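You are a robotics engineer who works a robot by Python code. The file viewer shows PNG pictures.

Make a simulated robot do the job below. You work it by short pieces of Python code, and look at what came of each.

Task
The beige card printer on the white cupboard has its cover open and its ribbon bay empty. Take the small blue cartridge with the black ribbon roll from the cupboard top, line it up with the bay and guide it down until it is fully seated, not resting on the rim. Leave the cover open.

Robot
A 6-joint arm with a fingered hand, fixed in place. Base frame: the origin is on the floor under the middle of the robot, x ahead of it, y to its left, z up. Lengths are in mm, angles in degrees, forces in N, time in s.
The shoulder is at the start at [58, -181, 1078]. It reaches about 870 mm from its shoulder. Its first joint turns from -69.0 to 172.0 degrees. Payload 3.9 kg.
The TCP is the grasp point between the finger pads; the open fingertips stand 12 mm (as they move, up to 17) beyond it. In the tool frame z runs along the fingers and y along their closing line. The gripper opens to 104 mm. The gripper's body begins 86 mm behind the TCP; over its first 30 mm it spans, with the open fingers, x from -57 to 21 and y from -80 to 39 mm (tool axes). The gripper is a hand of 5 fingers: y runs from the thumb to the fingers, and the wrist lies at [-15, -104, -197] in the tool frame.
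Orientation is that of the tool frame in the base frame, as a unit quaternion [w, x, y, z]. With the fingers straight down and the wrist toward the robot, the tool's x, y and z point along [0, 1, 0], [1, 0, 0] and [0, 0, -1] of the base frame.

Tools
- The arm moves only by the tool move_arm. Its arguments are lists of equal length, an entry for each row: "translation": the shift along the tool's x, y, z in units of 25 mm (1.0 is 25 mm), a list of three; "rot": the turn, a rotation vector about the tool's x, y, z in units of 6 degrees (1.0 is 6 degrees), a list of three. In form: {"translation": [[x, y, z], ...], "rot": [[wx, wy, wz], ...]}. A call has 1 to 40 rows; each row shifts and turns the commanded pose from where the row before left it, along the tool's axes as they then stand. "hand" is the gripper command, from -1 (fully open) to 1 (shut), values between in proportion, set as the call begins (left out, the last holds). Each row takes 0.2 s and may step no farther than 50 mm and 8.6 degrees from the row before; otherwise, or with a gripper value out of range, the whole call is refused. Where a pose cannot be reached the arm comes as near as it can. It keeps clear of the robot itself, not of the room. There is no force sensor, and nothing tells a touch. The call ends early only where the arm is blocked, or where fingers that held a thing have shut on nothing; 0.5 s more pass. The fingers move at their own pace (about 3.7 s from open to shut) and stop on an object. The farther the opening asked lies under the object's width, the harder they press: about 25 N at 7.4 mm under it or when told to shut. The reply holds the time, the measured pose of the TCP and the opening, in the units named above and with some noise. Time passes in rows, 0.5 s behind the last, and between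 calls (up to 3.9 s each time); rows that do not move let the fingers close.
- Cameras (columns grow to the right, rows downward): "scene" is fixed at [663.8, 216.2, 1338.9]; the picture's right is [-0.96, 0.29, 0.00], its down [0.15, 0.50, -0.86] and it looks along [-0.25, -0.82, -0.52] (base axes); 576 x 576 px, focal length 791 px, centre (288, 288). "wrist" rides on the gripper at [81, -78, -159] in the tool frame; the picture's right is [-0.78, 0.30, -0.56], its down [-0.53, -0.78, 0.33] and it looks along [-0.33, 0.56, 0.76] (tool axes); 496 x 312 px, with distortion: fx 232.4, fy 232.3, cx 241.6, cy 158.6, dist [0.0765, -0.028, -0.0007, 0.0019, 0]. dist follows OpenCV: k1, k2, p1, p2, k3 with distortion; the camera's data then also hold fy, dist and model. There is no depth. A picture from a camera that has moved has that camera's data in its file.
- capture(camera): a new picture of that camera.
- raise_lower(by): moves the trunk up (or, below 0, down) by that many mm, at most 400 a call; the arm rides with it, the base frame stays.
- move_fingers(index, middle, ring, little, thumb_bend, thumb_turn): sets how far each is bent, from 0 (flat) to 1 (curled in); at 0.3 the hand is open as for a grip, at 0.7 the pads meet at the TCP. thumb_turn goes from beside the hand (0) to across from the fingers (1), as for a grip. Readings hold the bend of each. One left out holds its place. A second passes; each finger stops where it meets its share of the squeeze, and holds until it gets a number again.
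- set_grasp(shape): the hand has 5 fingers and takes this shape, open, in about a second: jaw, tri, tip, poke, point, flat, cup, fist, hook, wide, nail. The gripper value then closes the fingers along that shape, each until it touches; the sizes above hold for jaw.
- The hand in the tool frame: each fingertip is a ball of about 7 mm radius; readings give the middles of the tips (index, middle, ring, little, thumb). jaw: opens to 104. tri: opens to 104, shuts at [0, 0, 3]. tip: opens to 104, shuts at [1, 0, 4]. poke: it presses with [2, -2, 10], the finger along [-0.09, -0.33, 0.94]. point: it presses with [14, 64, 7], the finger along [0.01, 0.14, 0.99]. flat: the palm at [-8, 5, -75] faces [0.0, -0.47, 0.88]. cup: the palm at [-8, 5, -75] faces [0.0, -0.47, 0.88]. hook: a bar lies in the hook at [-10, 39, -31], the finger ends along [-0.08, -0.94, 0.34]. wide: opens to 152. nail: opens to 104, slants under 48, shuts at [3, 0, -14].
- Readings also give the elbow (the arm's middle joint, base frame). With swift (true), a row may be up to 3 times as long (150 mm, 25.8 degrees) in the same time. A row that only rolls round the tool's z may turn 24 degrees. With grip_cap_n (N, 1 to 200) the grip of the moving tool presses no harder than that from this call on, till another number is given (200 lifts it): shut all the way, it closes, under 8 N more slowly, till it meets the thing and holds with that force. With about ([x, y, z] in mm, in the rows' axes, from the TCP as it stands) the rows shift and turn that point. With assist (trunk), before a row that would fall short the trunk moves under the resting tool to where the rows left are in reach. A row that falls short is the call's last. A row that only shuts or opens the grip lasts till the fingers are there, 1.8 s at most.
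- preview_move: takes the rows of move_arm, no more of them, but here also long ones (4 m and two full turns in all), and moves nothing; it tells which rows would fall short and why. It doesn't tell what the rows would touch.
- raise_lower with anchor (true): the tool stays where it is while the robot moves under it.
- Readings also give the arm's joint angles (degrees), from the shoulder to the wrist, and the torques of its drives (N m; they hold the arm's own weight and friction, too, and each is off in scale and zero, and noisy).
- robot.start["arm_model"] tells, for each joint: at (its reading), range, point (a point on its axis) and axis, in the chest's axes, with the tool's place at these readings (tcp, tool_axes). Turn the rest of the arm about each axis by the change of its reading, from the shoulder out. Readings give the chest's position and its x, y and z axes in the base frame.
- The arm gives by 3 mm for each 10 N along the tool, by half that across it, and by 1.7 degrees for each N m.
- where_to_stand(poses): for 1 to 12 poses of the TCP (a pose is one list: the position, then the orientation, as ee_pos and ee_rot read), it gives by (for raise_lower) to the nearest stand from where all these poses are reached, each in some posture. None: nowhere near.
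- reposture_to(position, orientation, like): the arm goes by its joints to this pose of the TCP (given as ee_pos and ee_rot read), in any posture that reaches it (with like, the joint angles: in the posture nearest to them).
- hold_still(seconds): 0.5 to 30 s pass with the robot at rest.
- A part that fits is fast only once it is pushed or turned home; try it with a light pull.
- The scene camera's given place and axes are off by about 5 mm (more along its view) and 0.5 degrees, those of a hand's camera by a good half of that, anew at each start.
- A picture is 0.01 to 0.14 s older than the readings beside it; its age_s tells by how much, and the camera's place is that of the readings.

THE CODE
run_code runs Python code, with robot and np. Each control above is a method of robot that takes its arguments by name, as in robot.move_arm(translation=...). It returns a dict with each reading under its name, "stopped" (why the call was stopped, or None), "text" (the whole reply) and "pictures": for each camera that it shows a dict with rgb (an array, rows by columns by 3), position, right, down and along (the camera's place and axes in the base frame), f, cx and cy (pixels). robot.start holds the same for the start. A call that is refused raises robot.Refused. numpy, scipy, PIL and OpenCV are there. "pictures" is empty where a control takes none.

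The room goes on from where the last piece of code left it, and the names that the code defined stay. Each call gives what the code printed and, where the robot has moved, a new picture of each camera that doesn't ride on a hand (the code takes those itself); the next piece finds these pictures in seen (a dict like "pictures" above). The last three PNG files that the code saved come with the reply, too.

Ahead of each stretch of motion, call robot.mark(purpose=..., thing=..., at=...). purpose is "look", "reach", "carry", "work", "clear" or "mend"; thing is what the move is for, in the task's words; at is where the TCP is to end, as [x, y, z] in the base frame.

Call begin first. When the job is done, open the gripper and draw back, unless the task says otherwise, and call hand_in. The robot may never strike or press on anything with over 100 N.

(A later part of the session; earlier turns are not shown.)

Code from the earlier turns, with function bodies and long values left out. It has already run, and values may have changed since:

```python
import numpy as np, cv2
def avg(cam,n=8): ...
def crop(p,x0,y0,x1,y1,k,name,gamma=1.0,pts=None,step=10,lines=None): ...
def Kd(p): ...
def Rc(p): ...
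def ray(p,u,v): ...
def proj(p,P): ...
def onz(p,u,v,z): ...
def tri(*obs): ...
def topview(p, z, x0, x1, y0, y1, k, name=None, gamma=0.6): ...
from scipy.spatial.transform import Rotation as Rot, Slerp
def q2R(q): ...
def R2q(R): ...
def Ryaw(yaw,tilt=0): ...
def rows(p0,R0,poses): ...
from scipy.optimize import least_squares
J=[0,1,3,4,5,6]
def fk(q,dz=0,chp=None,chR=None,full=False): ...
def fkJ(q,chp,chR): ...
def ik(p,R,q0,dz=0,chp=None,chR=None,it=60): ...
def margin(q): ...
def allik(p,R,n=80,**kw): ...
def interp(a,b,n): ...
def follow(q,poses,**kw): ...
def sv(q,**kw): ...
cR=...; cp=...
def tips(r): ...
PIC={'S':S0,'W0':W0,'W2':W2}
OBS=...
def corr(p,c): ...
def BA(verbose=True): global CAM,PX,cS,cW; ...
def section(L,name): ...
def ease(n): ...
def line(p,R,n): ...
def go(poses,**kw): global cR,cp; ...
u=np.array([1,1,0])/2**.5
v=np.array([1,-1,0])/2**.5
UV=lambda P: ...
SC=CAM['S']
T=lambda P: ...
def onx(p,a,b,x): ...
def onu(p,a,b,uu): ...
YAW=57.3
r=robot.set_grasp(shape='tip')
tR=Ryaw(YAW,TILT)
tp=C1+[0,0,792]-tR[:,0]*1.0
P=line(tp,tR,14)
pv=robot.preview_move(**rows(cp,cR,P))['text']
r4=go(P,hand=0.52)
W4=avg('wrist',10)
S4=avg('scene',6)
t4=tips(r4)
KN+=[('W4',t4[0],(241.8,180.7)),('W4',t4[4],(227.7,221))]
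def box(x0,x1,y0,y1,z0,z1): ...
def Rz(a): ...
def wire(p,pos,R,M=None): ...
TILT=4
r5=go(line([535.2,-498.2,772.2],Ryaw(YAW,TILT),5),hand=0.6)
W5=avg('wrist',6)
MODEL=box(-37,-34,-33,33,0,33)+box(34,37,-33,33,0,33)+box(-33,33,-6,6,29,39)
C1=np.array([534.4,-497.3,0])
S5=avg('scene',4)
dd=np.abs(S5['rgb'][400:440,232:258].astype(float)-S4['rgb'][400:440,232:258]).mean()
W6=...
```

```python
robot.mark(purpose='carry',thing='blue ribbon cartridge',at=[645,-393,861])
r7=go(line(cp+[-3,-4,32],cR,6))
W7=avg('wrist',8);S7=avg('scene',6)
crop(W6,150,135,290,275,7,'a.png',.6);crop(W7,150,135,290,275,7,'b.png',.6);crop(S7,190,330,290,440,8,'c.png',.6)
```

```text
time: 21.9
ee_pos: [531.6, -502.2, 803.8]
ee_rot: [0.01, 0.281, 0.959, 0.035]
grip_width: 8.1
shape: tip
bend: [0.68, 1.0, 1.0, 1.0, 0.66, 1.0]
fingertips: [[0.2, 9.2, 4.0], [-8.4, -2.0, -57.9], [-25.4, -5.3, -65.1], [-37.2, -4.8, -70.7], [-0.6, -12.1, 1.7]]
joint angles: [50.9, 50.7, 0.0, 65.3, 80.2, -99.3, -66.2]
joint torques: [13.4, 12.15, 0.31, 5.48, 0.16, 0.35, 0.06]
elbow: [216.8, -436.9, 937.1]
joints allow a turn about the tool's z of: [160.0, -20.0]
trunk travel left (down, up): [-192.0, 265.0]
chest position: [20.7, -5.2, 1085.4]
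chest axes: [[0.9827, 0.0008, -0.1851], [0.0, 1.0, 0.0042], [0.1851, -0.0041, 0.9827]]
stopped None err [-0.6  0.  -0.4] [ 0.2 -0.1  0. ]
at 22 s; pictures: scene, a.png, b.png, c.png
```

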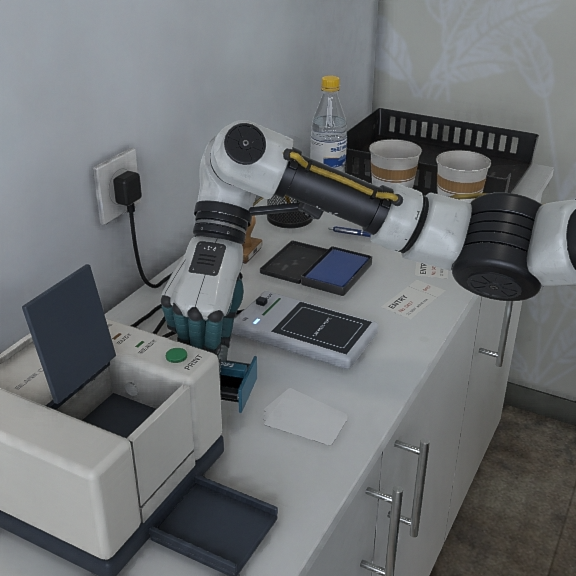

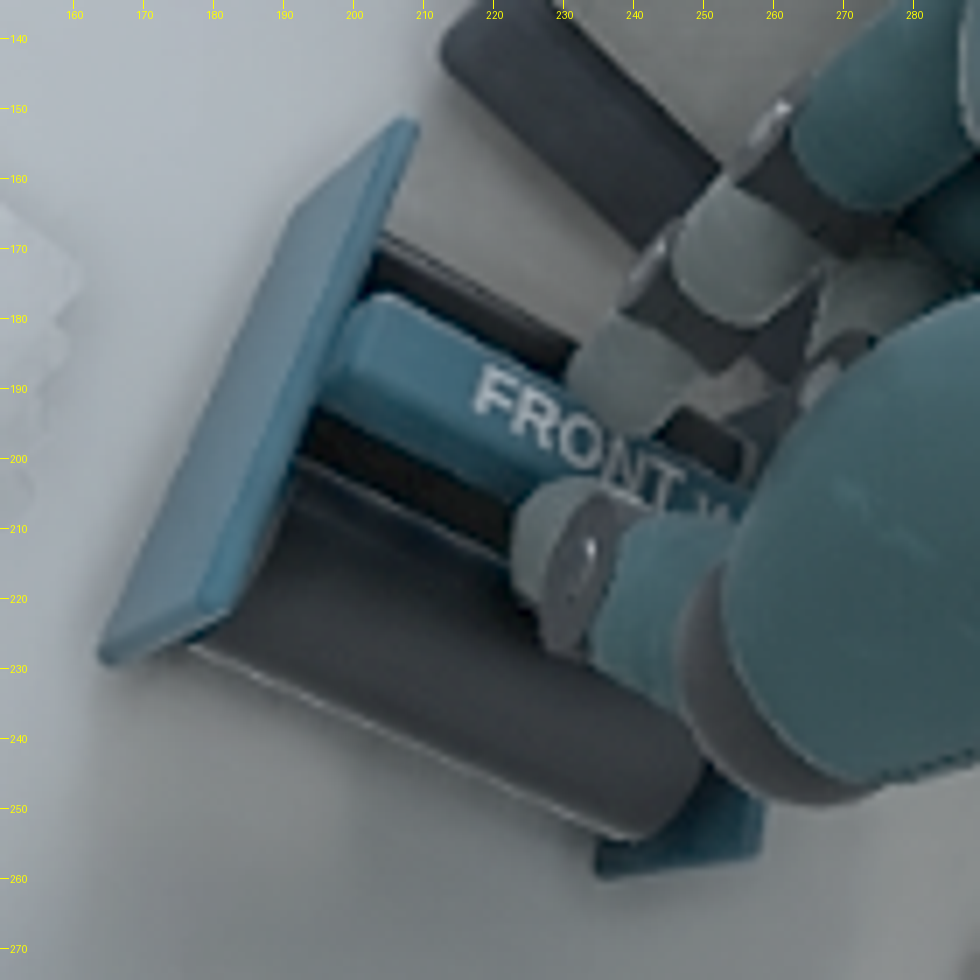

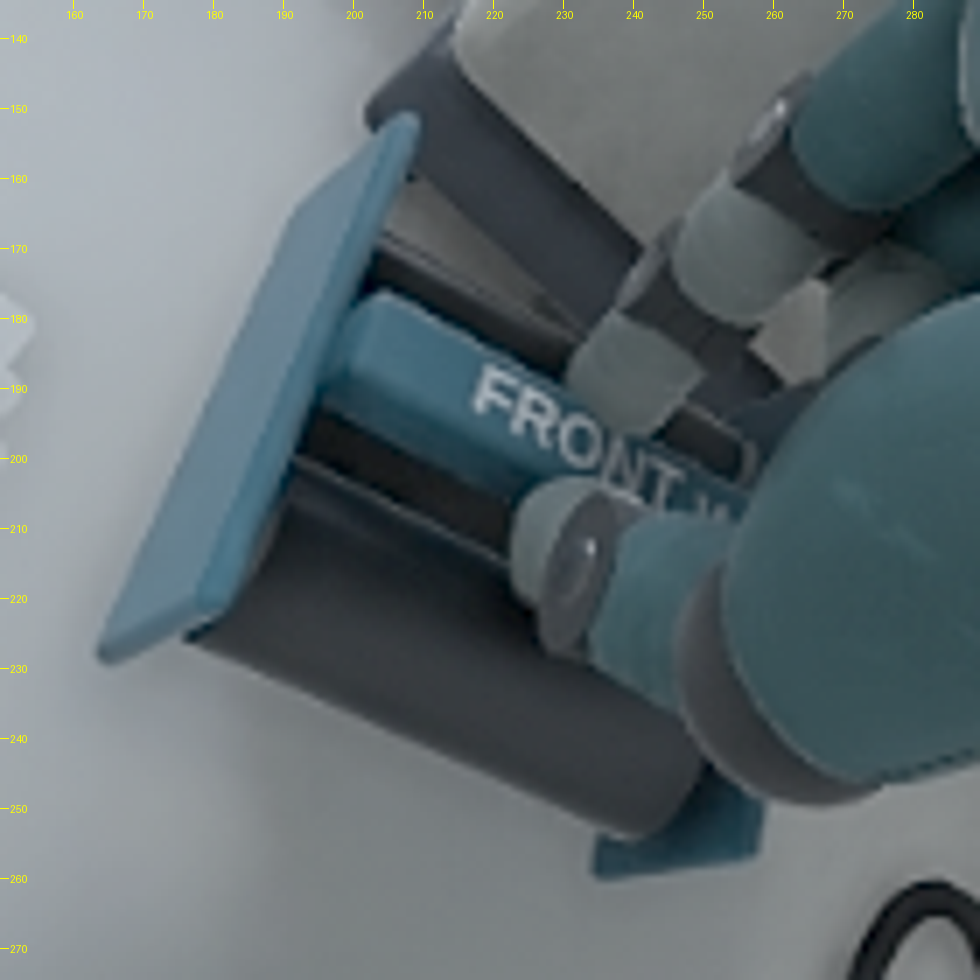

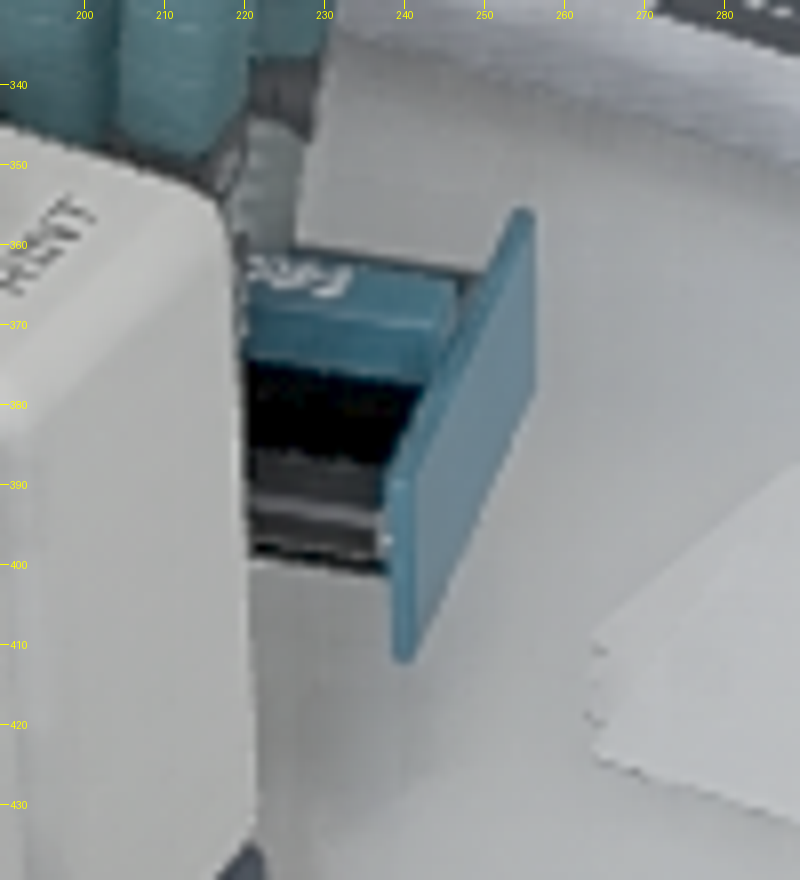

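```python
MP={'Lbt':[-35.5,32.7,32.8],'Lft':[-35.7,-32.7,32.8],'Lfb':[-36.5,-32.7,.5],'Lbb':[-36.7,32.7,.5],'Rft':[36.3,-32.7,32.6],'Rfb':[35,-32.7,.3],'barLb':[-32.8,5.5,38.8],'barLf':[-32.8,-5.5,38.8],'Rbt':[35.5,32.7,32.8],'Rbb':[36,32.7,.5]}
def fitpose(obs,p0,R0):
    def f(x):
        R=Rot.from_rotvec(x[3:]).as_matrix()@R0
        return np.concatenate([proj(c,x[:3]+R@np.array(MP[k] if isinstance(k,str) else k))[0]-uv for c,k,uv in obs])
    s=least_squares(f,np.r_[p0,0,0,0]);R=Rot.from_rotvec(s.x[3:]).as_matrix()@R0
    print('res',s.fun.round(1));print('pos',s.x[:3],UV(s.x[:3]),'ypr',Rot.from_matrix(R).as_euler('ZYX',degrees=True));return s.x[:3],R
SC=CAM['S'];w=corr(W7,cW)
wobs=[('Lbt',(207.8,151)),('Lft',(179,220.5)),('Lfb',(163.7,228.3)),('Lbb',(191,164)),('Rft',(257.3,256.5)),('Rfb',(235,259.7)),('barLb',(204.5,176.5)),('barLf',(199,187.7))]
kp,kR=fitpose([(w,k,uv) for k,uv in wobs]+[(SC,'Lbt',(239.2,389.7)),(SC,'Lft',(254.8,355.7)),(SC,'Lfb',(256.4,378.3)),(SC,'Lbb',(240.8,412)),(SC,'barLb',(243.7,370))],np.array([530,-502,765.]),Rz(YAW-90))
Rm=q2R(r7['ee_rot']);pm=np.array(r7['ee_pos'])
gp,gR=Rm.T@(kp-pm),Rm.T@kR;print('in tool',gp)
def tool_for(pos,R): Rt=R@gR.T; return np.array(pos)-Rt@gp,Rt
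XY=lambda a,b,z:a*u+b*v+np.array([0,0,z])
for k in ['button','covertop-','covertop+','coverbot-','coverbot+','frontin+','fronttop+','slit+','slit-']: print(k,UV(PX[k]))
ep,eR=tool_for(XY(178.3,732.5,886),Rz(-135));print(ep,UV(ep),eR)
from scipy.interpolate import BSpline
ctrl=np.array([cp,XY(18,729,880),XY(18,724,942),XY(70,712,934),XY(140,708,933),XY(176,722,932),ep])
bs=BSpline(np.r_[[0]*3,np.linspace(0,1,len(ctrl)-2),[1]*3],ctrl,3)
tt=np.linspace(0,1,400);pp=bs(tt);L=np.r_[0,np.cumsum(np.linalg.norm(np.diff(pp,axis=0),axis=1))]
N=32;sp=np.minimum(1,np.minimum((np.arange(N)+.7)/4,(N-np.arange(N)-.3)/7));ss=np.cumsum(sp)/sp.sum()
sl=Slerp([0,1],Rot.from_matrix([cR,eR]));P=[]
for s_ in ss:
    a=np.clip((s_-.17)/(.97-.17),0,1);a=.5*a+.5*(.5-.5*np.cos(np.pi*a))
    P.append((bs(np.interp(s_*L[-1],L,tt)),sl(a).as_matrix()))
chk=dict(chp=np.array(r7['chest position']),chR=Rot.from_matrix(np.array(r7['chest axes']).T).as_matrix())
Q,E=follow(np.array(r7['joint angles'])[J],P,**chk)
cpts=np.concatenate([np.linspace(e[0],e[1],8) for e in MODEL])@gR.T+gp
hpts=np.array([[x,y,z] for x,y in ((20,43),(0,43),(-20,42),(-40,37),(-58,30),(-58,-10)) for z in (-22,-35,-60,-90)])
def dist(X):
    X=np.stack([X@u,X@v,X[:,2]],1)
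    bd=np.linalg.norm(np.maximum(0,np.maximum([78,686,700]-X,X-[280,900,876])),axis=1).min()
    Y=X.copy();Y[:,1]-=(np.clip(X[:,2],874,976)-874.5)*.176
    return round(bd),round(np.linalg.norm(np.maximum(0,np.maximum([135,773,870]-Y,Y-[222,780,976])),axis=1).min())
for (p,R),q,e in zip(P,Q,E): print(UV(p).round(0),round(np.degrees(np.arctan2(R[1,1],R[0,1]))),q.round(0),round(e,1),sv(q).round(0),dist(p+cpts@R.T),dist(p+hpts@R.T))
rw=rows(cp,cR,P);print(np.linalg.norm(rw['rot'],axis=1).max()*6)
print(robot.preview_move(**rw)['text'])
```

```text
res [ 0.5  0.6  0.5  0.4 -0.   0.2  1.1  0.4 -0.1  0.  -0.4 -0.7 -0.4 -0.5
  0.5  0.   0.6 -0.   0.9 -0.  -0.  -0.5  0.3  0.6  0.5  0.4]
pos [ 529.3 -502.6  764.1] [ 18.9 729.7 764.1] ypr [-30.7  -1.1   0.1]
in tool [ 1.6 -4.5 39.5]
button [106.1 720.  873.7]
covertop- [136.  790.3 973.8]
covertop+ [219.7 791.  973.2]
coverbot- [135.6 773.1 874.3]
coverbot+ [220.  773.3 872.9]
frontin+ [218.9 694.9 864.7]
fronttop+ [221.4 687.8 864.7]
slit+ [222.3 687.4 784.5]
slit- [134.5 687.1 783.3]
[ 643.4 -394.7  925.6] [175.8 734.1 925.6] [[ 0.7  0.7  0.1]
 [ 0.7 -0.7 -0. ]
 [ 0.   0.1 -1. ]]
[ 21. 731. 806.] 57 [  52.   50.   64.   79. -100.  -67.] 0.0 46.0 (18, 104) (13, 74)
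[ 21. 731. 811.] 57 [  52.   50.   64.   79. -100.  -67.] 0.0 46.0 (18, 101) (13, 74)
[ 21. 731. 818.] 57 [  53.   51.   65.   80. -101.  -66.] 0.0 46.0 (18, 97) (14, 74)
[ 20. 731. 828.] 57 [  53.   51.   65.   80. -102.  -65.] 0.0 47.0 (19, 91) (14, 73)
[ 20. 730. 838.] 57 [  54.   52.   66.   80. -102.  -64.] 0.0 47.0 (19, 87) (14, 73)
[ 20. 730. 849.] 57 [  55.   52.   67.   81. -103.  -63.] 0.0 47.0 (19, 83) (15, 73)
[ 19. 729. 860.] 56 [  55.   53.   69.   82. -103.  -60.] 0.0 48.0 (20, 81) (17, 75)
[ 19. 729. 870.] 53 [  53.   55.   72.   83. -101.  -56.] 0.0 49.0 (22, 81) (25, 76)
[ 19. 728. 881.] 49 [ 52.  56.  75.  84. -99. -51.] 0.0 49.0 (24, 82) (34, 79)
[ 20. 727. 891.] 45 [ 50.  58.  78.  85. -96. -45.] 0.0 48.0 (26, 84) (44, 81)
[ 20. 726. 902.] 40 [ 48.  60.  82.  85. -93. -39.] 0.0 47.0 (24, 85) (53, 83)
[ 22. 725. 913.] 35 [ 46.  62.  86.  85. -89. -32.] 0.0 45.0 (20, 87) (63, 83)
[ 25. 724. 923.] 30 [ 44.  64.  90.  84. -86. -25.] 0.0 42.0 (15, 87) (72, 83)
[ 32. 722. 931.] 24 [ 42.  65.  94.  81. -84. -17.] 0.0 40.0 (15, 85) (80, 80)
[ 41. 719. 935.] 18 [ 41.  65.  98.  76. -83.  -8.] 0.0 39.0 (19, 80) (84, 75)
[ 51. 717. 936.] 12 [ 41.  63. 101.  70. -83.  -0.] 0.0 40.0 (20, 75) (85, 69)
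[ 62. 715. 936.] 6 [ 41.  59. 103.  62. -86.   7.] 0.0 43.0 (20, 70) (85, 63)
[ 72. 713. 935.] 0 [ 43.  54. 105.  53. -90.  13.] 0.0 47.0 (19, 64) (84, 57)
[ 83. 712. 935.] -6 [ 45.  48. 106.  44. -95.  17.] 0.0 52.0 (19, 59) (83, 51)
[ 93. 711. 934.] -12 [ 47.  42. 106.  35. -99.  19.] 0.0 57.0 (18, 54) (82, 46)
[104. 711. 934.] -18 [  50.   36.  105.   25. -102.   21.] 0.0 62.0 (18, 49) (82, 42)
[115. 711. 933.] -24 [  52.   30.  103.   16. -105.   22.] 0.0 68.0 (18, 44) (81, 39)
[125. 711. 933.] -29 [  54.   26.  101.    8. -106.   23.] 0.0 75.0 (17, 39) (78, 37)
[136. 712. 933.] -34 [  56.   21.   98.    1. -106.   24.] 0.0 82.0 (17, 35) (77, 34)
[146. 714. 933.] -38 [  58.   18.   94.   -6. -105.   25.] 0.0 88.0 (17, 30) (77, 31)
[156. 716. 932.] -41 [  59.   15.   91.  -11. -105.   27.] 0.0 94.0 (17, 26) (76, 30)
[164. 720. 932.] -44 [  61.   14.   88.  -14. -104.   29.] 0.0 98.0 (16, 23) (76, 27)
[170. 723. 930.] -46 [  62.   12.   86.  -16. -103.   30.] 0.0 101.0 (15, 20) (74, 22)
[174. 727. 929.] -47 [  62.   12.   84.  -17. -102.   31.] 0.0 102.0 (13, 17) (73, 18)
[175. 731. 927.] -47 [  63.   12.   82.  -17. -101.   32.] 0.0 102.0 (12, 13) (71, 14)
[176. 733. 926.] -47 [  63.   12.   82.  -17. -101.   32.] 0.0 102.0 (10, 11) (70, 11)
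[176. 734. 926.] -47 [  63.   12.   82.  -17. -100.   32.] 0.0 102.0 (10, 10) (70, 10)
6.22089674382841
every row is in reach
fingertips at the last pose, as now bent (base frame): [[651.0, -401.0, 922.0], [633.0, -396.0, 983.0], [618.0, -406.0, 989.0], [609.0, -414.0, 994.0], [636.0, -386.0, 923.0]]
at 22 s; pictures: scene
```

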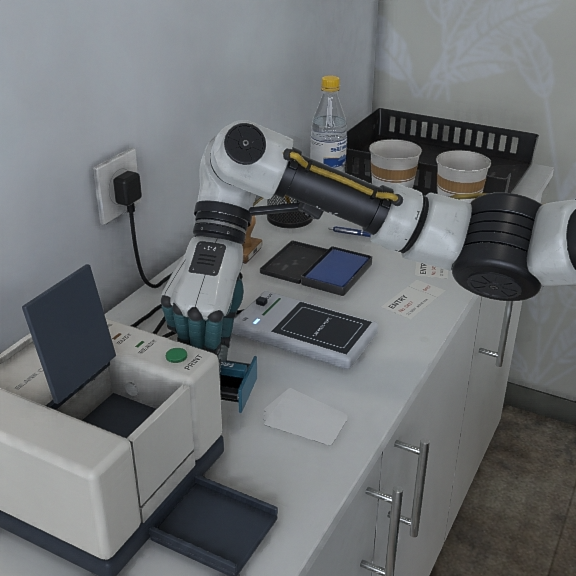

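```python
robot.mark(purpose='carry',thing='blue ribbon cartridge',at=[float(x) for x in ep])
r8=go(P)
W8=avg('wrist',10);S8=avg('scene',8)
crop(W8,110,100,330,312,5,'a.png',.6);crop(S8,10,230,240,480,4,'b.png',.6)
```

```text
time: 28.8
ee_pos: [642.4, -394.7, 924.9]
ee_rot: [0.03, 0.93, 0.367, 0.022]
grip_width: 8.3
shape: tip
bend: [0.68, 1.0, 1.0, 1.0, 0.66, 1.0]
fingertips: [[0.2, 9.2, 4.0], [-8.4, -2.0, -57.9], [-24.9, -3.6, -65.7], [-37.0, -5.2, -70.9], [0.3, -12.3, 2.1]]
joint angles: [62.8, 12.0, 0.0, 82.6, -17.3, -101.1, 31.5]
joint torques: [19.25, 2.22, 0.05, 5.4, -1.05, 0.8, 0.0]
elbow: [332.6, -248.8, 906.1]
joints allow a turn about the tool's z of: [80.0, -120.0]
trunk travel left (down, up): [-192.0, 265.0]
chest position: [23.7, -1.4, 1084.4]
chest axes: [[0.9826, 0.0005, -0.1858], [0.0, 1.0, 0.0027], [0.1858, -0.0027, 0.9826]]
stopped None err [-1.   0.  -0.7] [-0.1 -0.   0.1]
at 29 s; pictures: scene, a.png, b.png
```

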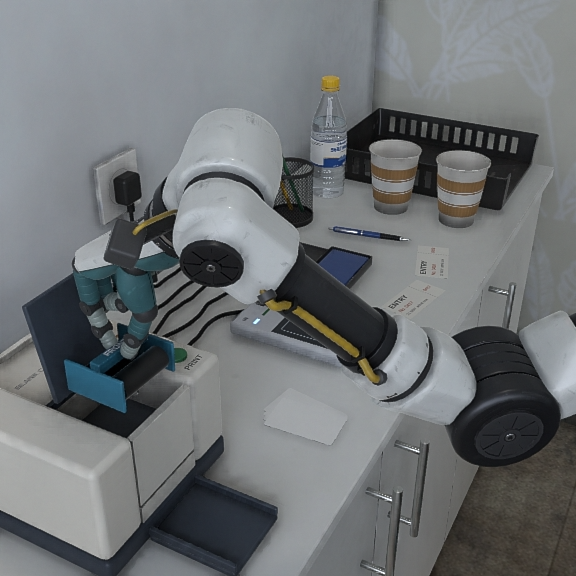

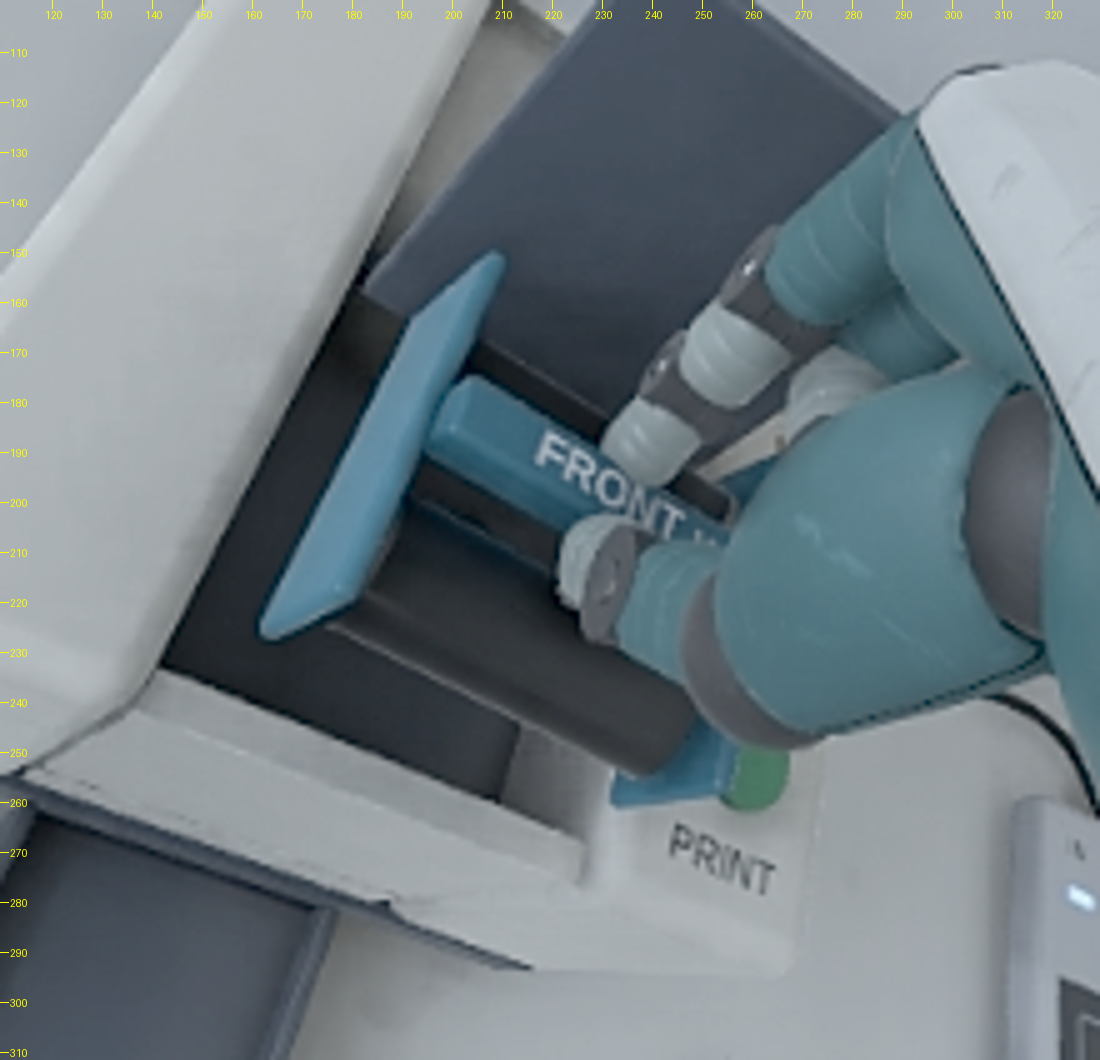

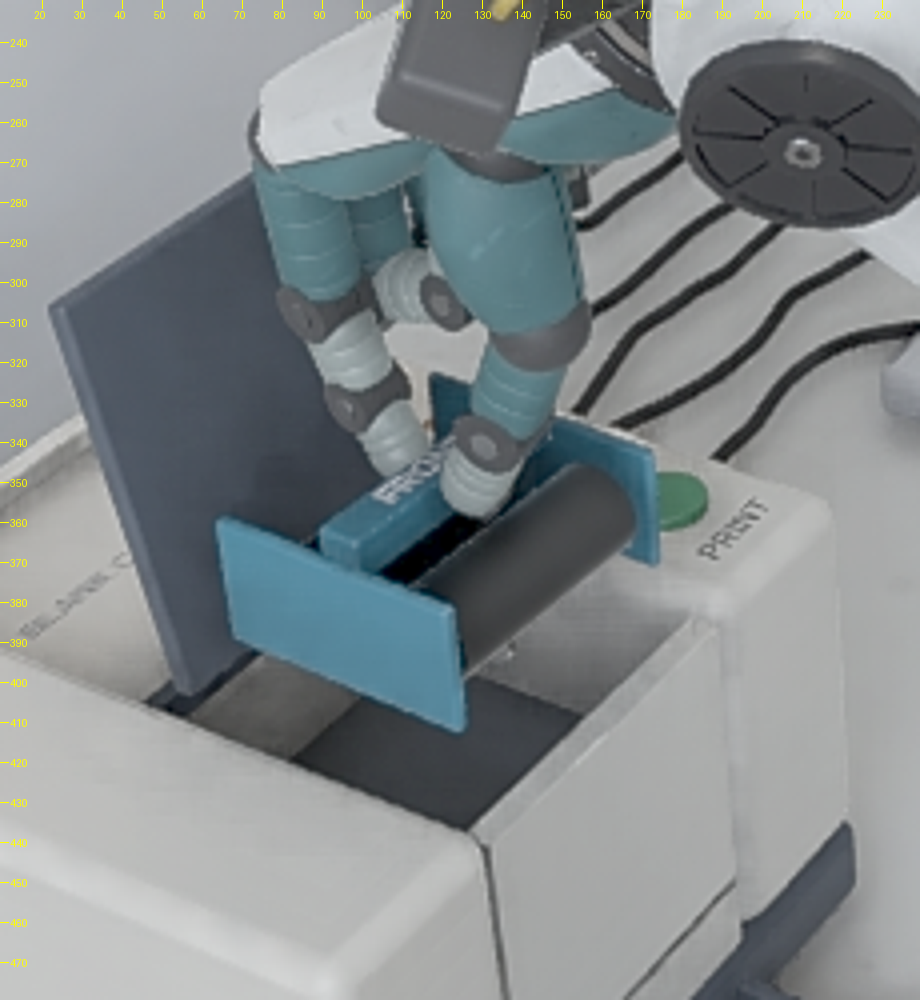

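```python
PIC['W8']=W8
OBS['frontin+']['W8']=(141.5,233);OBS['fronttop+']['W8']=(136,241);OBS['coverbot+']['W8']=(182,157.5)
OBS['frontin-']={'S':(182,383.5),'W8':(226.5,268)};OBS['fronttop-']={'S':(188,387),'W8':(225.5,277.3)}
OBS['slit-']['W8']=(187.5,280)
for k,a,b in [('Lbt',(64.3,359),(209,150)),('Lft',(121.7,381),(179.3,219)),('Lfb',(124.3,412.3),(161.3,226.5)),('Lbb',(68,388.7),(191.5,163)),('Rft',(173,342.3),(255,258.5)),('Rfb',(173,370.3),(232.5,260.7)),('barLb',(90,361),(204,174.5)),('barLf',(98.7,364.7),(198.5,186))]:
    OBS['h'+k]={'S':a,'W8':b}
BA(False)
for k in PX:
    if 'W8' in OBS[k] or 'cover' in k: print(k,UV(PX[k]),{c:(proj(CAM[c],PX[k])[0]-uv).round(1).tolist() for c,uv in OBS[k].items()})
SC=CAM['S']
kp,kR=fitpose([(CAM[c],k[1:],uv) for k in OBS if k[0]=='h' for c,uv in OBS[k].items()]+[(SC,'Rbt',(117.7,322.7))],XY(178,732,886),Rz(-135))
print('PIP',UV(tri((SC,84,308),(CAM['W8'],259,153))[0]),'DIP',UV(tri((SC,96,331),(CAM['W8'],241.7,173))[0]))
print('left wall',[UV(onz(CAM['W8'],*a,865)) for a in ((144,228),(180,158.5),(206,104))])
for z in (820,822,824): print(z,UV(onz(SC,113,392.5,z)),UV(onz(SC,155,408.5,z)),UV(onz(CAM['W8'],211,252,z)))
Ruv=np.array([u,v,[0,0,1]]).T
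BAY=box(135,221,695,784,821,865)
crop(W8,110,120,290,300,6,'a.png',.6,lines=wire(CAM['W8'],kp,kR)+wire(CAM['W8'],np.zeros(3),Ruv,BAY));crop(S8,40,290,210,460,6,'b.png',.6,lines=wire(SC,kp,kR)+wire(SC,np.zeros(3),Ruv,BAY))
```

```text
cS [-7.5, -0.51, -6.29, 0.17, 0.27, -0.04] cW [-0.84, -0.07, -2.31, -0.45, 0.21, 0.13]
fronttop+ [223.6 688.6 864.3] {'S': [-0.2, 0.2], 'W0': [-0.3, 0.6], 'W2': [0.9, -0.1], 'W3': [0.7, 0.3], 'W8': [0.0, 0.6]}
slit- [137.3 686.6 783.6] {'S': [0.2, 0.3], 'W0': [0.0, -0.7], 'W8': [0.4, -0.1]}
covertop+ [221.6 792.1 973.1] {'S': [-0.2, -0.3], 'W0': [-0.2, 0.9], 'W2': [0.9, -0.2], 'W3': [-0.7, -0.1]}
covertop- [137.3 791.5 973.6] {'S': [0.1, 0.4], 'W3': [0.2, 0.0]}
coverbot- [137.  774.  873.6] {'S': [-0.1, -0.2], 'W3': [0.4, 0.5], 'W4': [-0.4, -0.4]}
coverbot+ [221.9 774.3 872.5] {'S': [-0.2, -0.1], 'W3': [0.1, -0.2], 'W0': [0.3, -0.0], 'W4': [0.1, 0.3], 'W8': [-0.2, 0.4]}
frontin+ [222.  695.6 864.4] {'S': [-0.9, 0.5], 'W3': [0.3, -0.2], 'W8': [0.6, 0.9]}
frontin- [135.2 695.7 864.5] {'S': [-0.3, 0.1], 'W8': [0.2, 0.2]}
fronttop- [133.3 688.8 861.9] {'S': [0.8, -0.3], 'W8': [-0.5, -0.6]}
hLbt [211.5 766.3 919.2] {'S': [0.2, 0.1], 'W8': [0.0, -0.2]}
hLft [212.3 701.1 918.5] {'S': [0.3, 0.0], 'W8': [-0.1, -0.3]}
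hLfb [214.4 701.2 885. ] {'S': [0.1, -0.0], 'W8': [-0.0, -0.1]}
hLbb [214.  765.7 887.3] {'S': [0.1, 0.1], 'W8': [0.0, -0.2]}
hRft [139.7 698.8 915.1] {'S': [-0.4, 0.2], 'W8': [0.2, 0.2]}
hRfb [142.7 698.7 884.7] {'S': [0.2, -0.1], 'W8': [-0.1, -0.2]}
hbarLb [209.4 738.1 925.4] {'S': [-0.2, -0.1], 'W8': [-0.0, 0.2]}
hbarLf [210.2 727.1 925.6] {'S': [0.2, 0.0], 'W8': [-0.0, -0.2]}
res [ 0.8  0.1  0.2  0.5  0.1  0.3 -1.4 -0.2  0.2 -1.  -0.2  0.   0.6 -0.1
  0.7  0.2 -1.1 -0.5  0.  -0.1 -0.   0.3 -0.8 -0.2 -0.4  0.   0.3  0.1
  0.5 -0.   0.8  0.1 -1.   0.1]
pos [ 643.2 -392.3  885.4] [177.4 732.2 885.4] ypr [-136.7    1.4    0. ]
PIP [186.5 757.1 961.9] DIP [184.6 749.  938.9]
left wall [array([222.9, 700.3, 865. ]), array([222.1, 777.2, 865. ]), array([222.9, 867. , 865. ])]
820 [135.3 785.7 820. ] [136.  731.4 820. ] [135.7 715.4 820. ]
822 [137.2 783.9 822. ] [137.9 729.8 822. ] [136.6 714.9 822. ]
824 [139.1 782.1 824. ] [139.8 728.3 824. ] [137.5 714.4 824. ]
at 29 s; pictures: a.png, b.png
```

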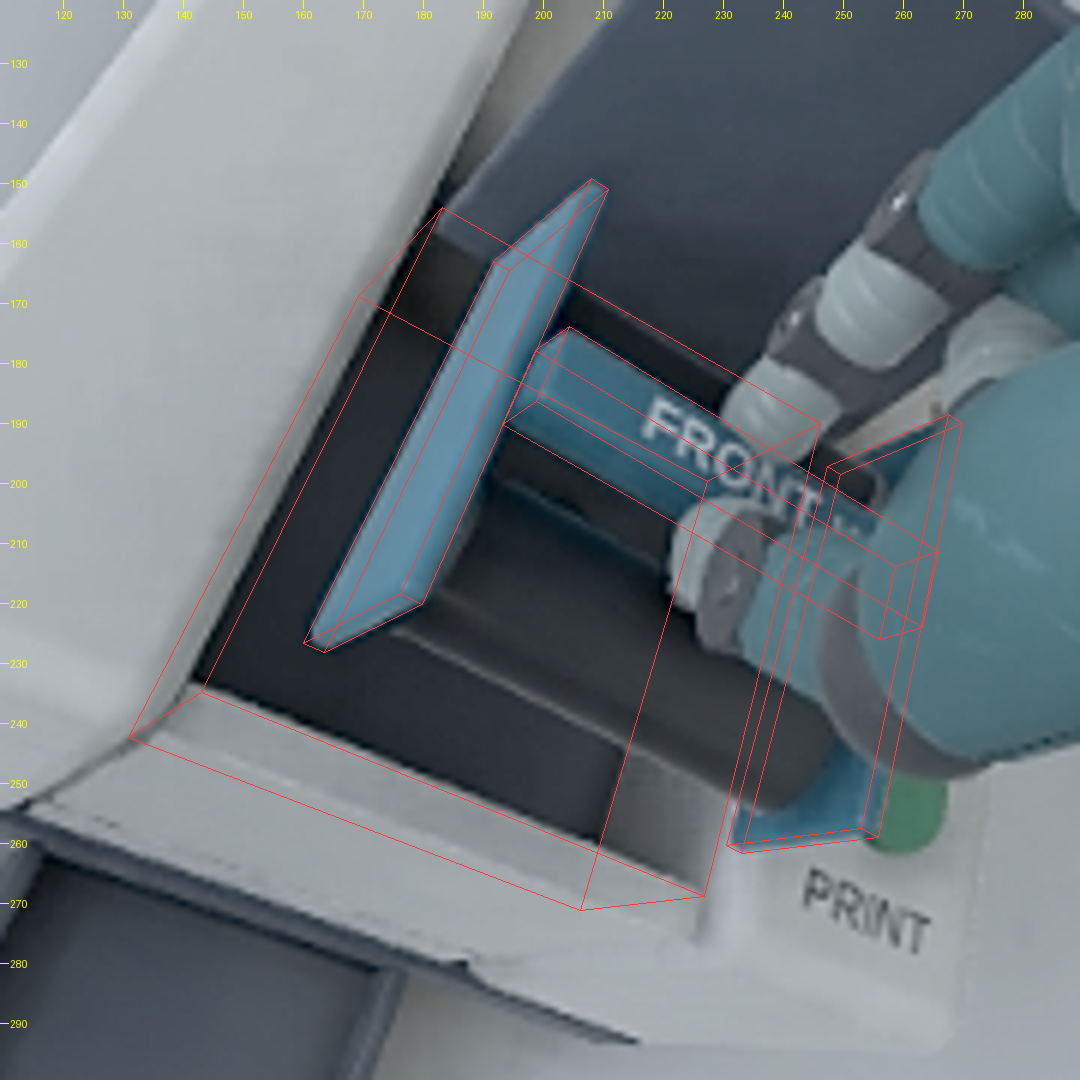

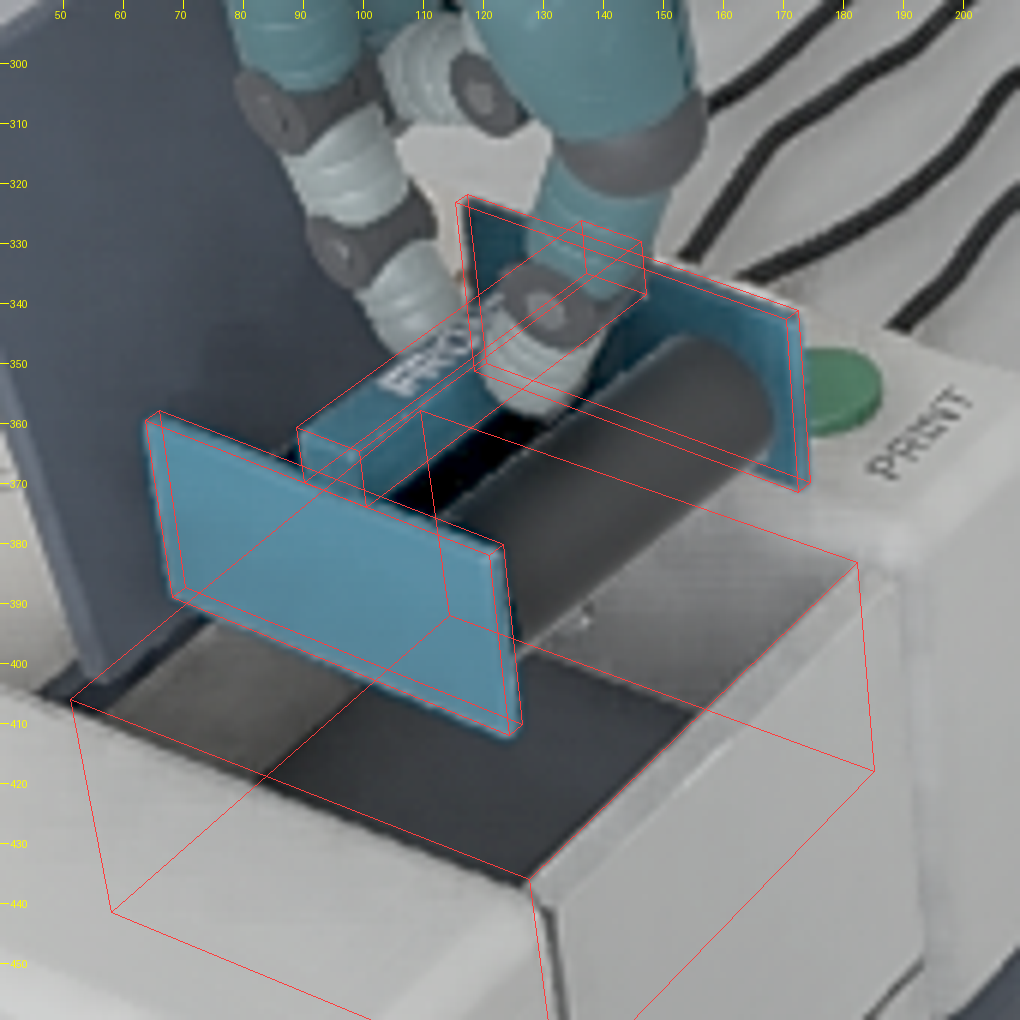

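```python
gp,gR=cR.T@(kp-(cp+[-.5,0,-.3])),cR.T@kR
ep,eR=tool_for(XY(179,735,830),Rz(-135))
sl=Slerp([0,1],Rot.from_matrix([cR,eR]));N=13;P=[]
for i,t in enumerate(ease(N)):
    a=min(1,(i+1)/4);P.append((np.r_[cp[:2]+(ep-cp)[:2]*a,cp[2]+(ep-cp)[2]*t],sl(a).as_matrix()))
print(ep)
robot.mark(purpose='carry',thing='blue ribbon cartridge',at=[float(ep[0]),float(ep[1]),float(ep[2]-10)])
r9=go(P)
W9=avg('wrist',10);S9=avg('scene',8)
k9,R9=XY(179,735,830),Rz(-135)
crop(W9,110,100,300,300,5,'a.png',.6);crop(S9,40,290,210,460,6,'b.png',.6);crop(S9,40,290,210,460,6,'c.png',.6,lines=wire(SC,k9,R9))
```

```text
[ 646.8 -395.   870. ]
time: 32.3
ee_pos: [647.7, -394.1, 871.1]
ee_rot: [0.034, 0.924, 0.38, 0.013]
grip_width: 7.3
shape: tip
bend: [0.68, 1.0, 1.0, 1.0, 0.66, 1.0]
fingertips: [[2.1, 9.0, 4.1], [-8.4, -2.0, -57.9], [-24.9, -3.6, -65.7], [-37.0, -5.2, -70.9], [0.0, -12.0, 2.4]]
joint angles: [57.1, 11.7, 0.0, 81.3, -16.8, -94.9, 32.6]
joint torques: [18.82, 3.75, -0.11, 5.96, -0.98, 0.62, -0.02]
elbow: [313.0, -247.0, 878.3]
joints allow a turn about the tool's z of: [80.0, -120.0]
trunk travel left (down, up): [-192.0, 265.0]
chest position: [23.7, -1.4, 1084.4]
chest axes: [[0.9826, 0.0005, -0.1858], [0.0, 1.0, 0.0027], [0.1858, -0.0026, 0.9826]]
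stopped None err [0.9 0.9 1.1] [ 0.1 -0.3 -0. ]
at 32 s; pictures: scene, a.png, b.png, c.png
```

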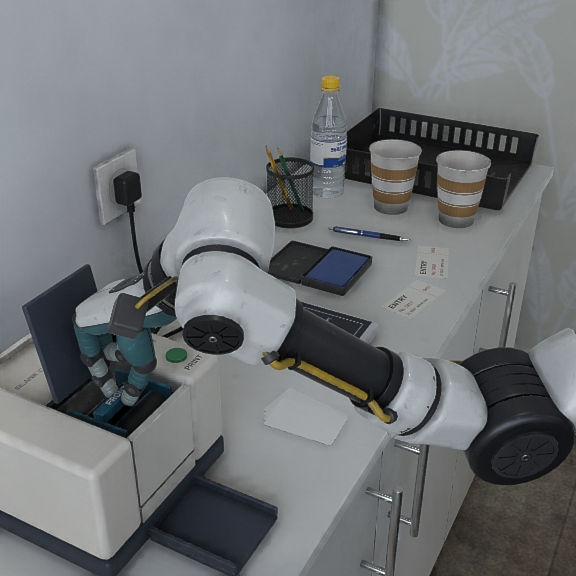

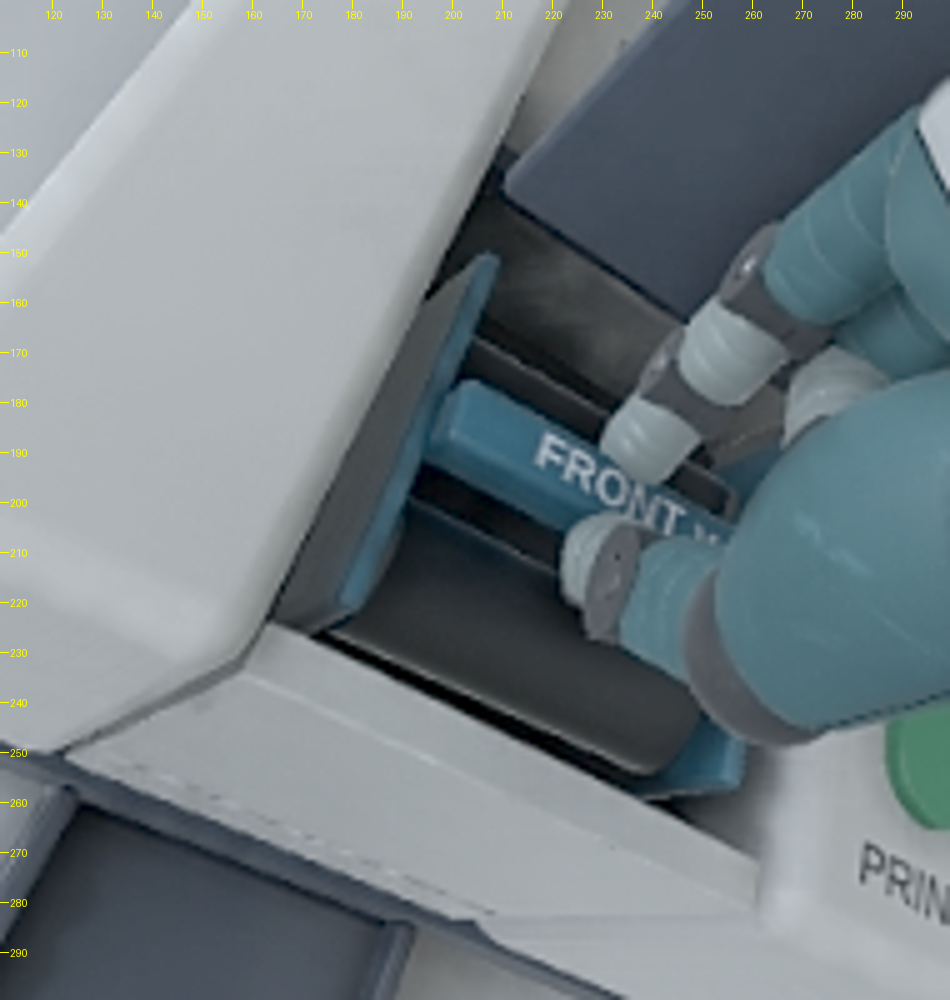

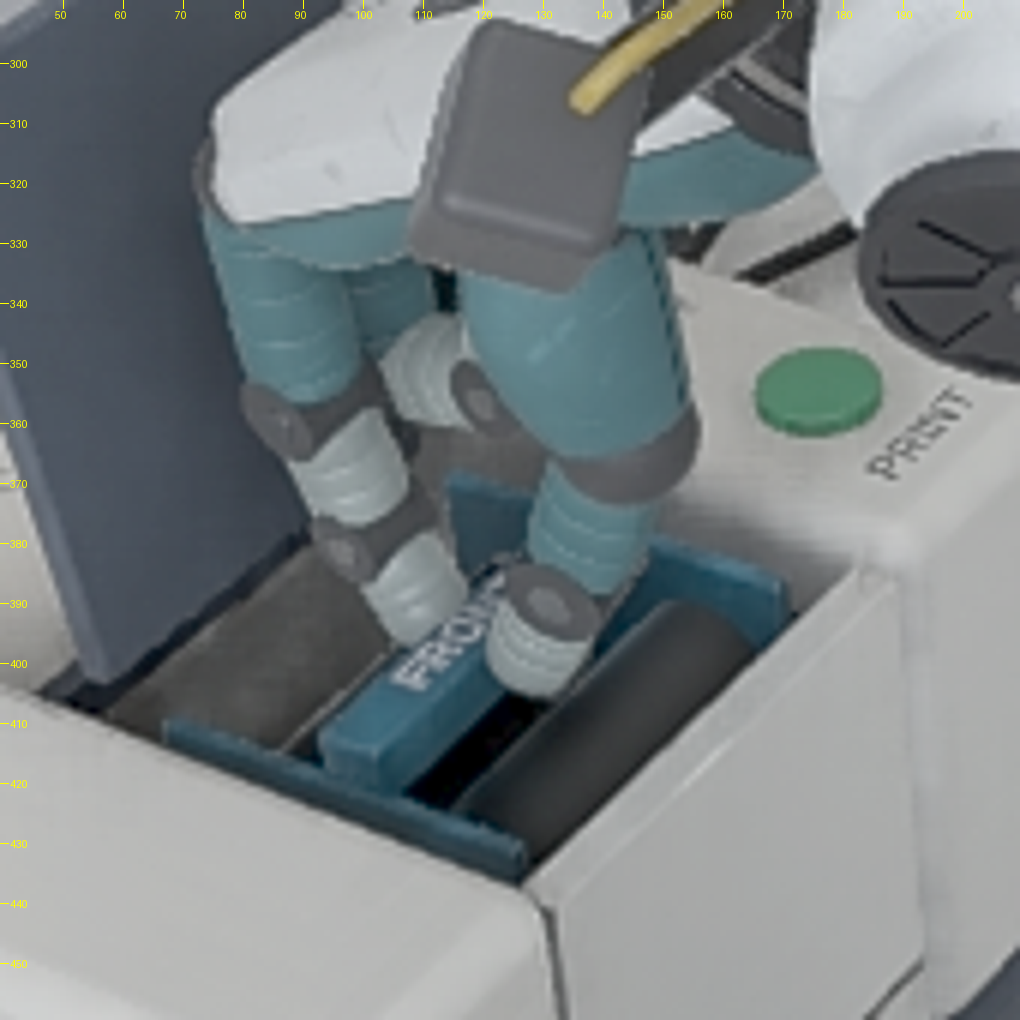

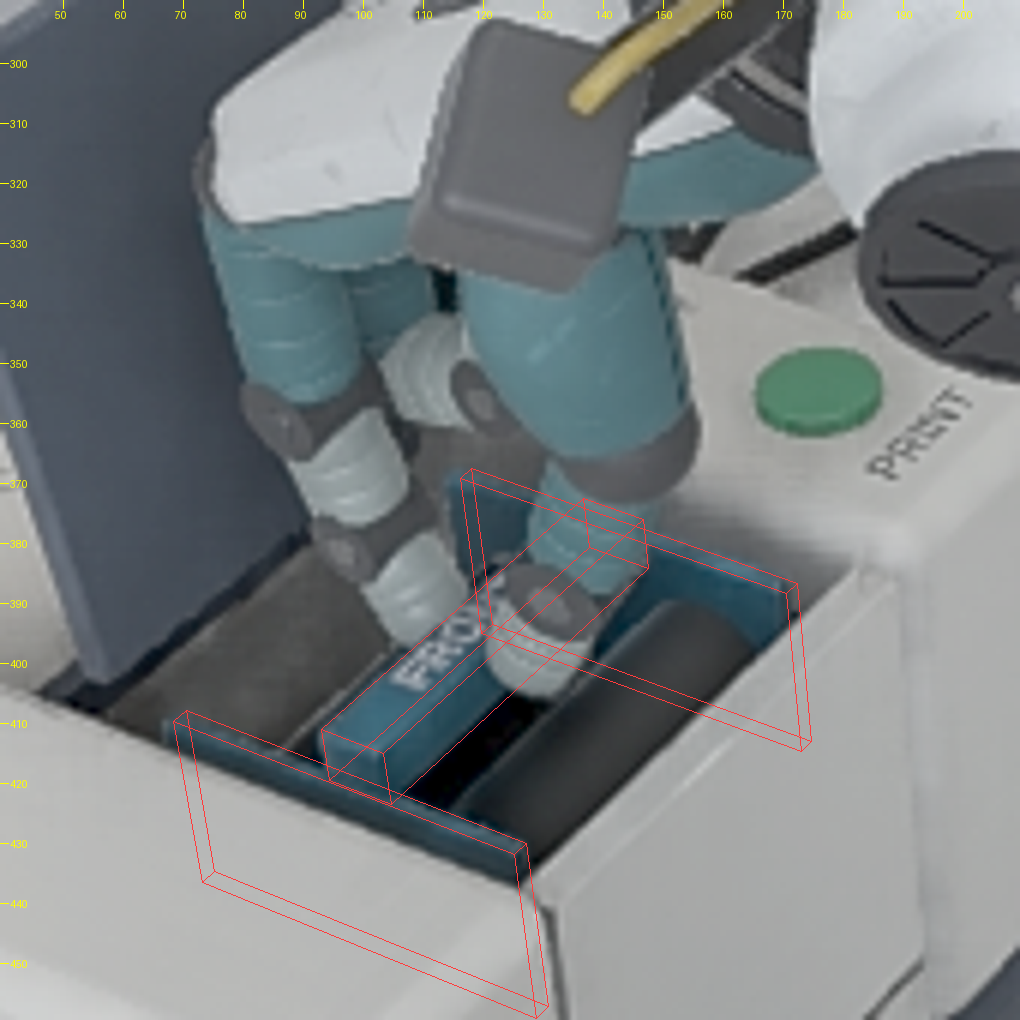

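```python
tp=cp+XY(-.7,.7,-13)
robot.mark(purpose='carry',thing='blue ribbon cartridge',at=[float(x) for x in tp])
r10=go(line(tp,cR,6))
W10=avg('wrist',10);S10=avg('scene',8)
k10=XY(179.5,736,820.5)
crop(W10,110,100,300,300,5,'a.png',.6);crop(S10,40,290,210,460,6,'b.png',.6,lines=wire(SC,k10,R9));crop(W10,110,100,300,300,5,'c.png',.6,lines=wire(corr(W10,cW),k10,R9))
print(W9['position'],W10['position'])
```

```text
time: 33.9
ee_pos: [646.7, -396.7, 859.3]
ee_rot: [0.035, 0.924, 0.38, 0.013]
grip_width: 7.8
shape: tip
bend: [0.68, 1.0, 1.0, 1.0, 0.66, 1.0]
fingertips: [[2.1, 9.0, 4.1], [-8.4, -2.0, -57.9], [-24.9, -3.6, -65.7], [-37.0, -5.2, -70.9], [0.4, -12.3, 2.0]]
joint angles: [55.8, 12.0, 0.0, 81.2, -16.5, -93.4, 33.3]
joint torques: [15.3, 2.59, 0.11, 4.55, -0.75, 0.48, 0.03]
elbow: [309.6, -252.2, 870.8]
joints allow a turn about the tool's z of: [80.0, -110.0]
trunk travel left (down, up): [-192.0, 265.0]
chest position: [20.4, -2.2, 1085.1]
chest axes: [[0.9828, 0.0004, -0.1848], [0.0, 1.0, 0.0021], [0.1848, -0.0021, 0.9828]]
stopped None err [-0.1 -0.8  2.3] [-0.  -0.3 -0. ]
[ 641.6 -275.3 1024.7] [ 641.  -275.8 1012.8]
at 34 s; pictures: scene, a.png, b.png, c.png
```

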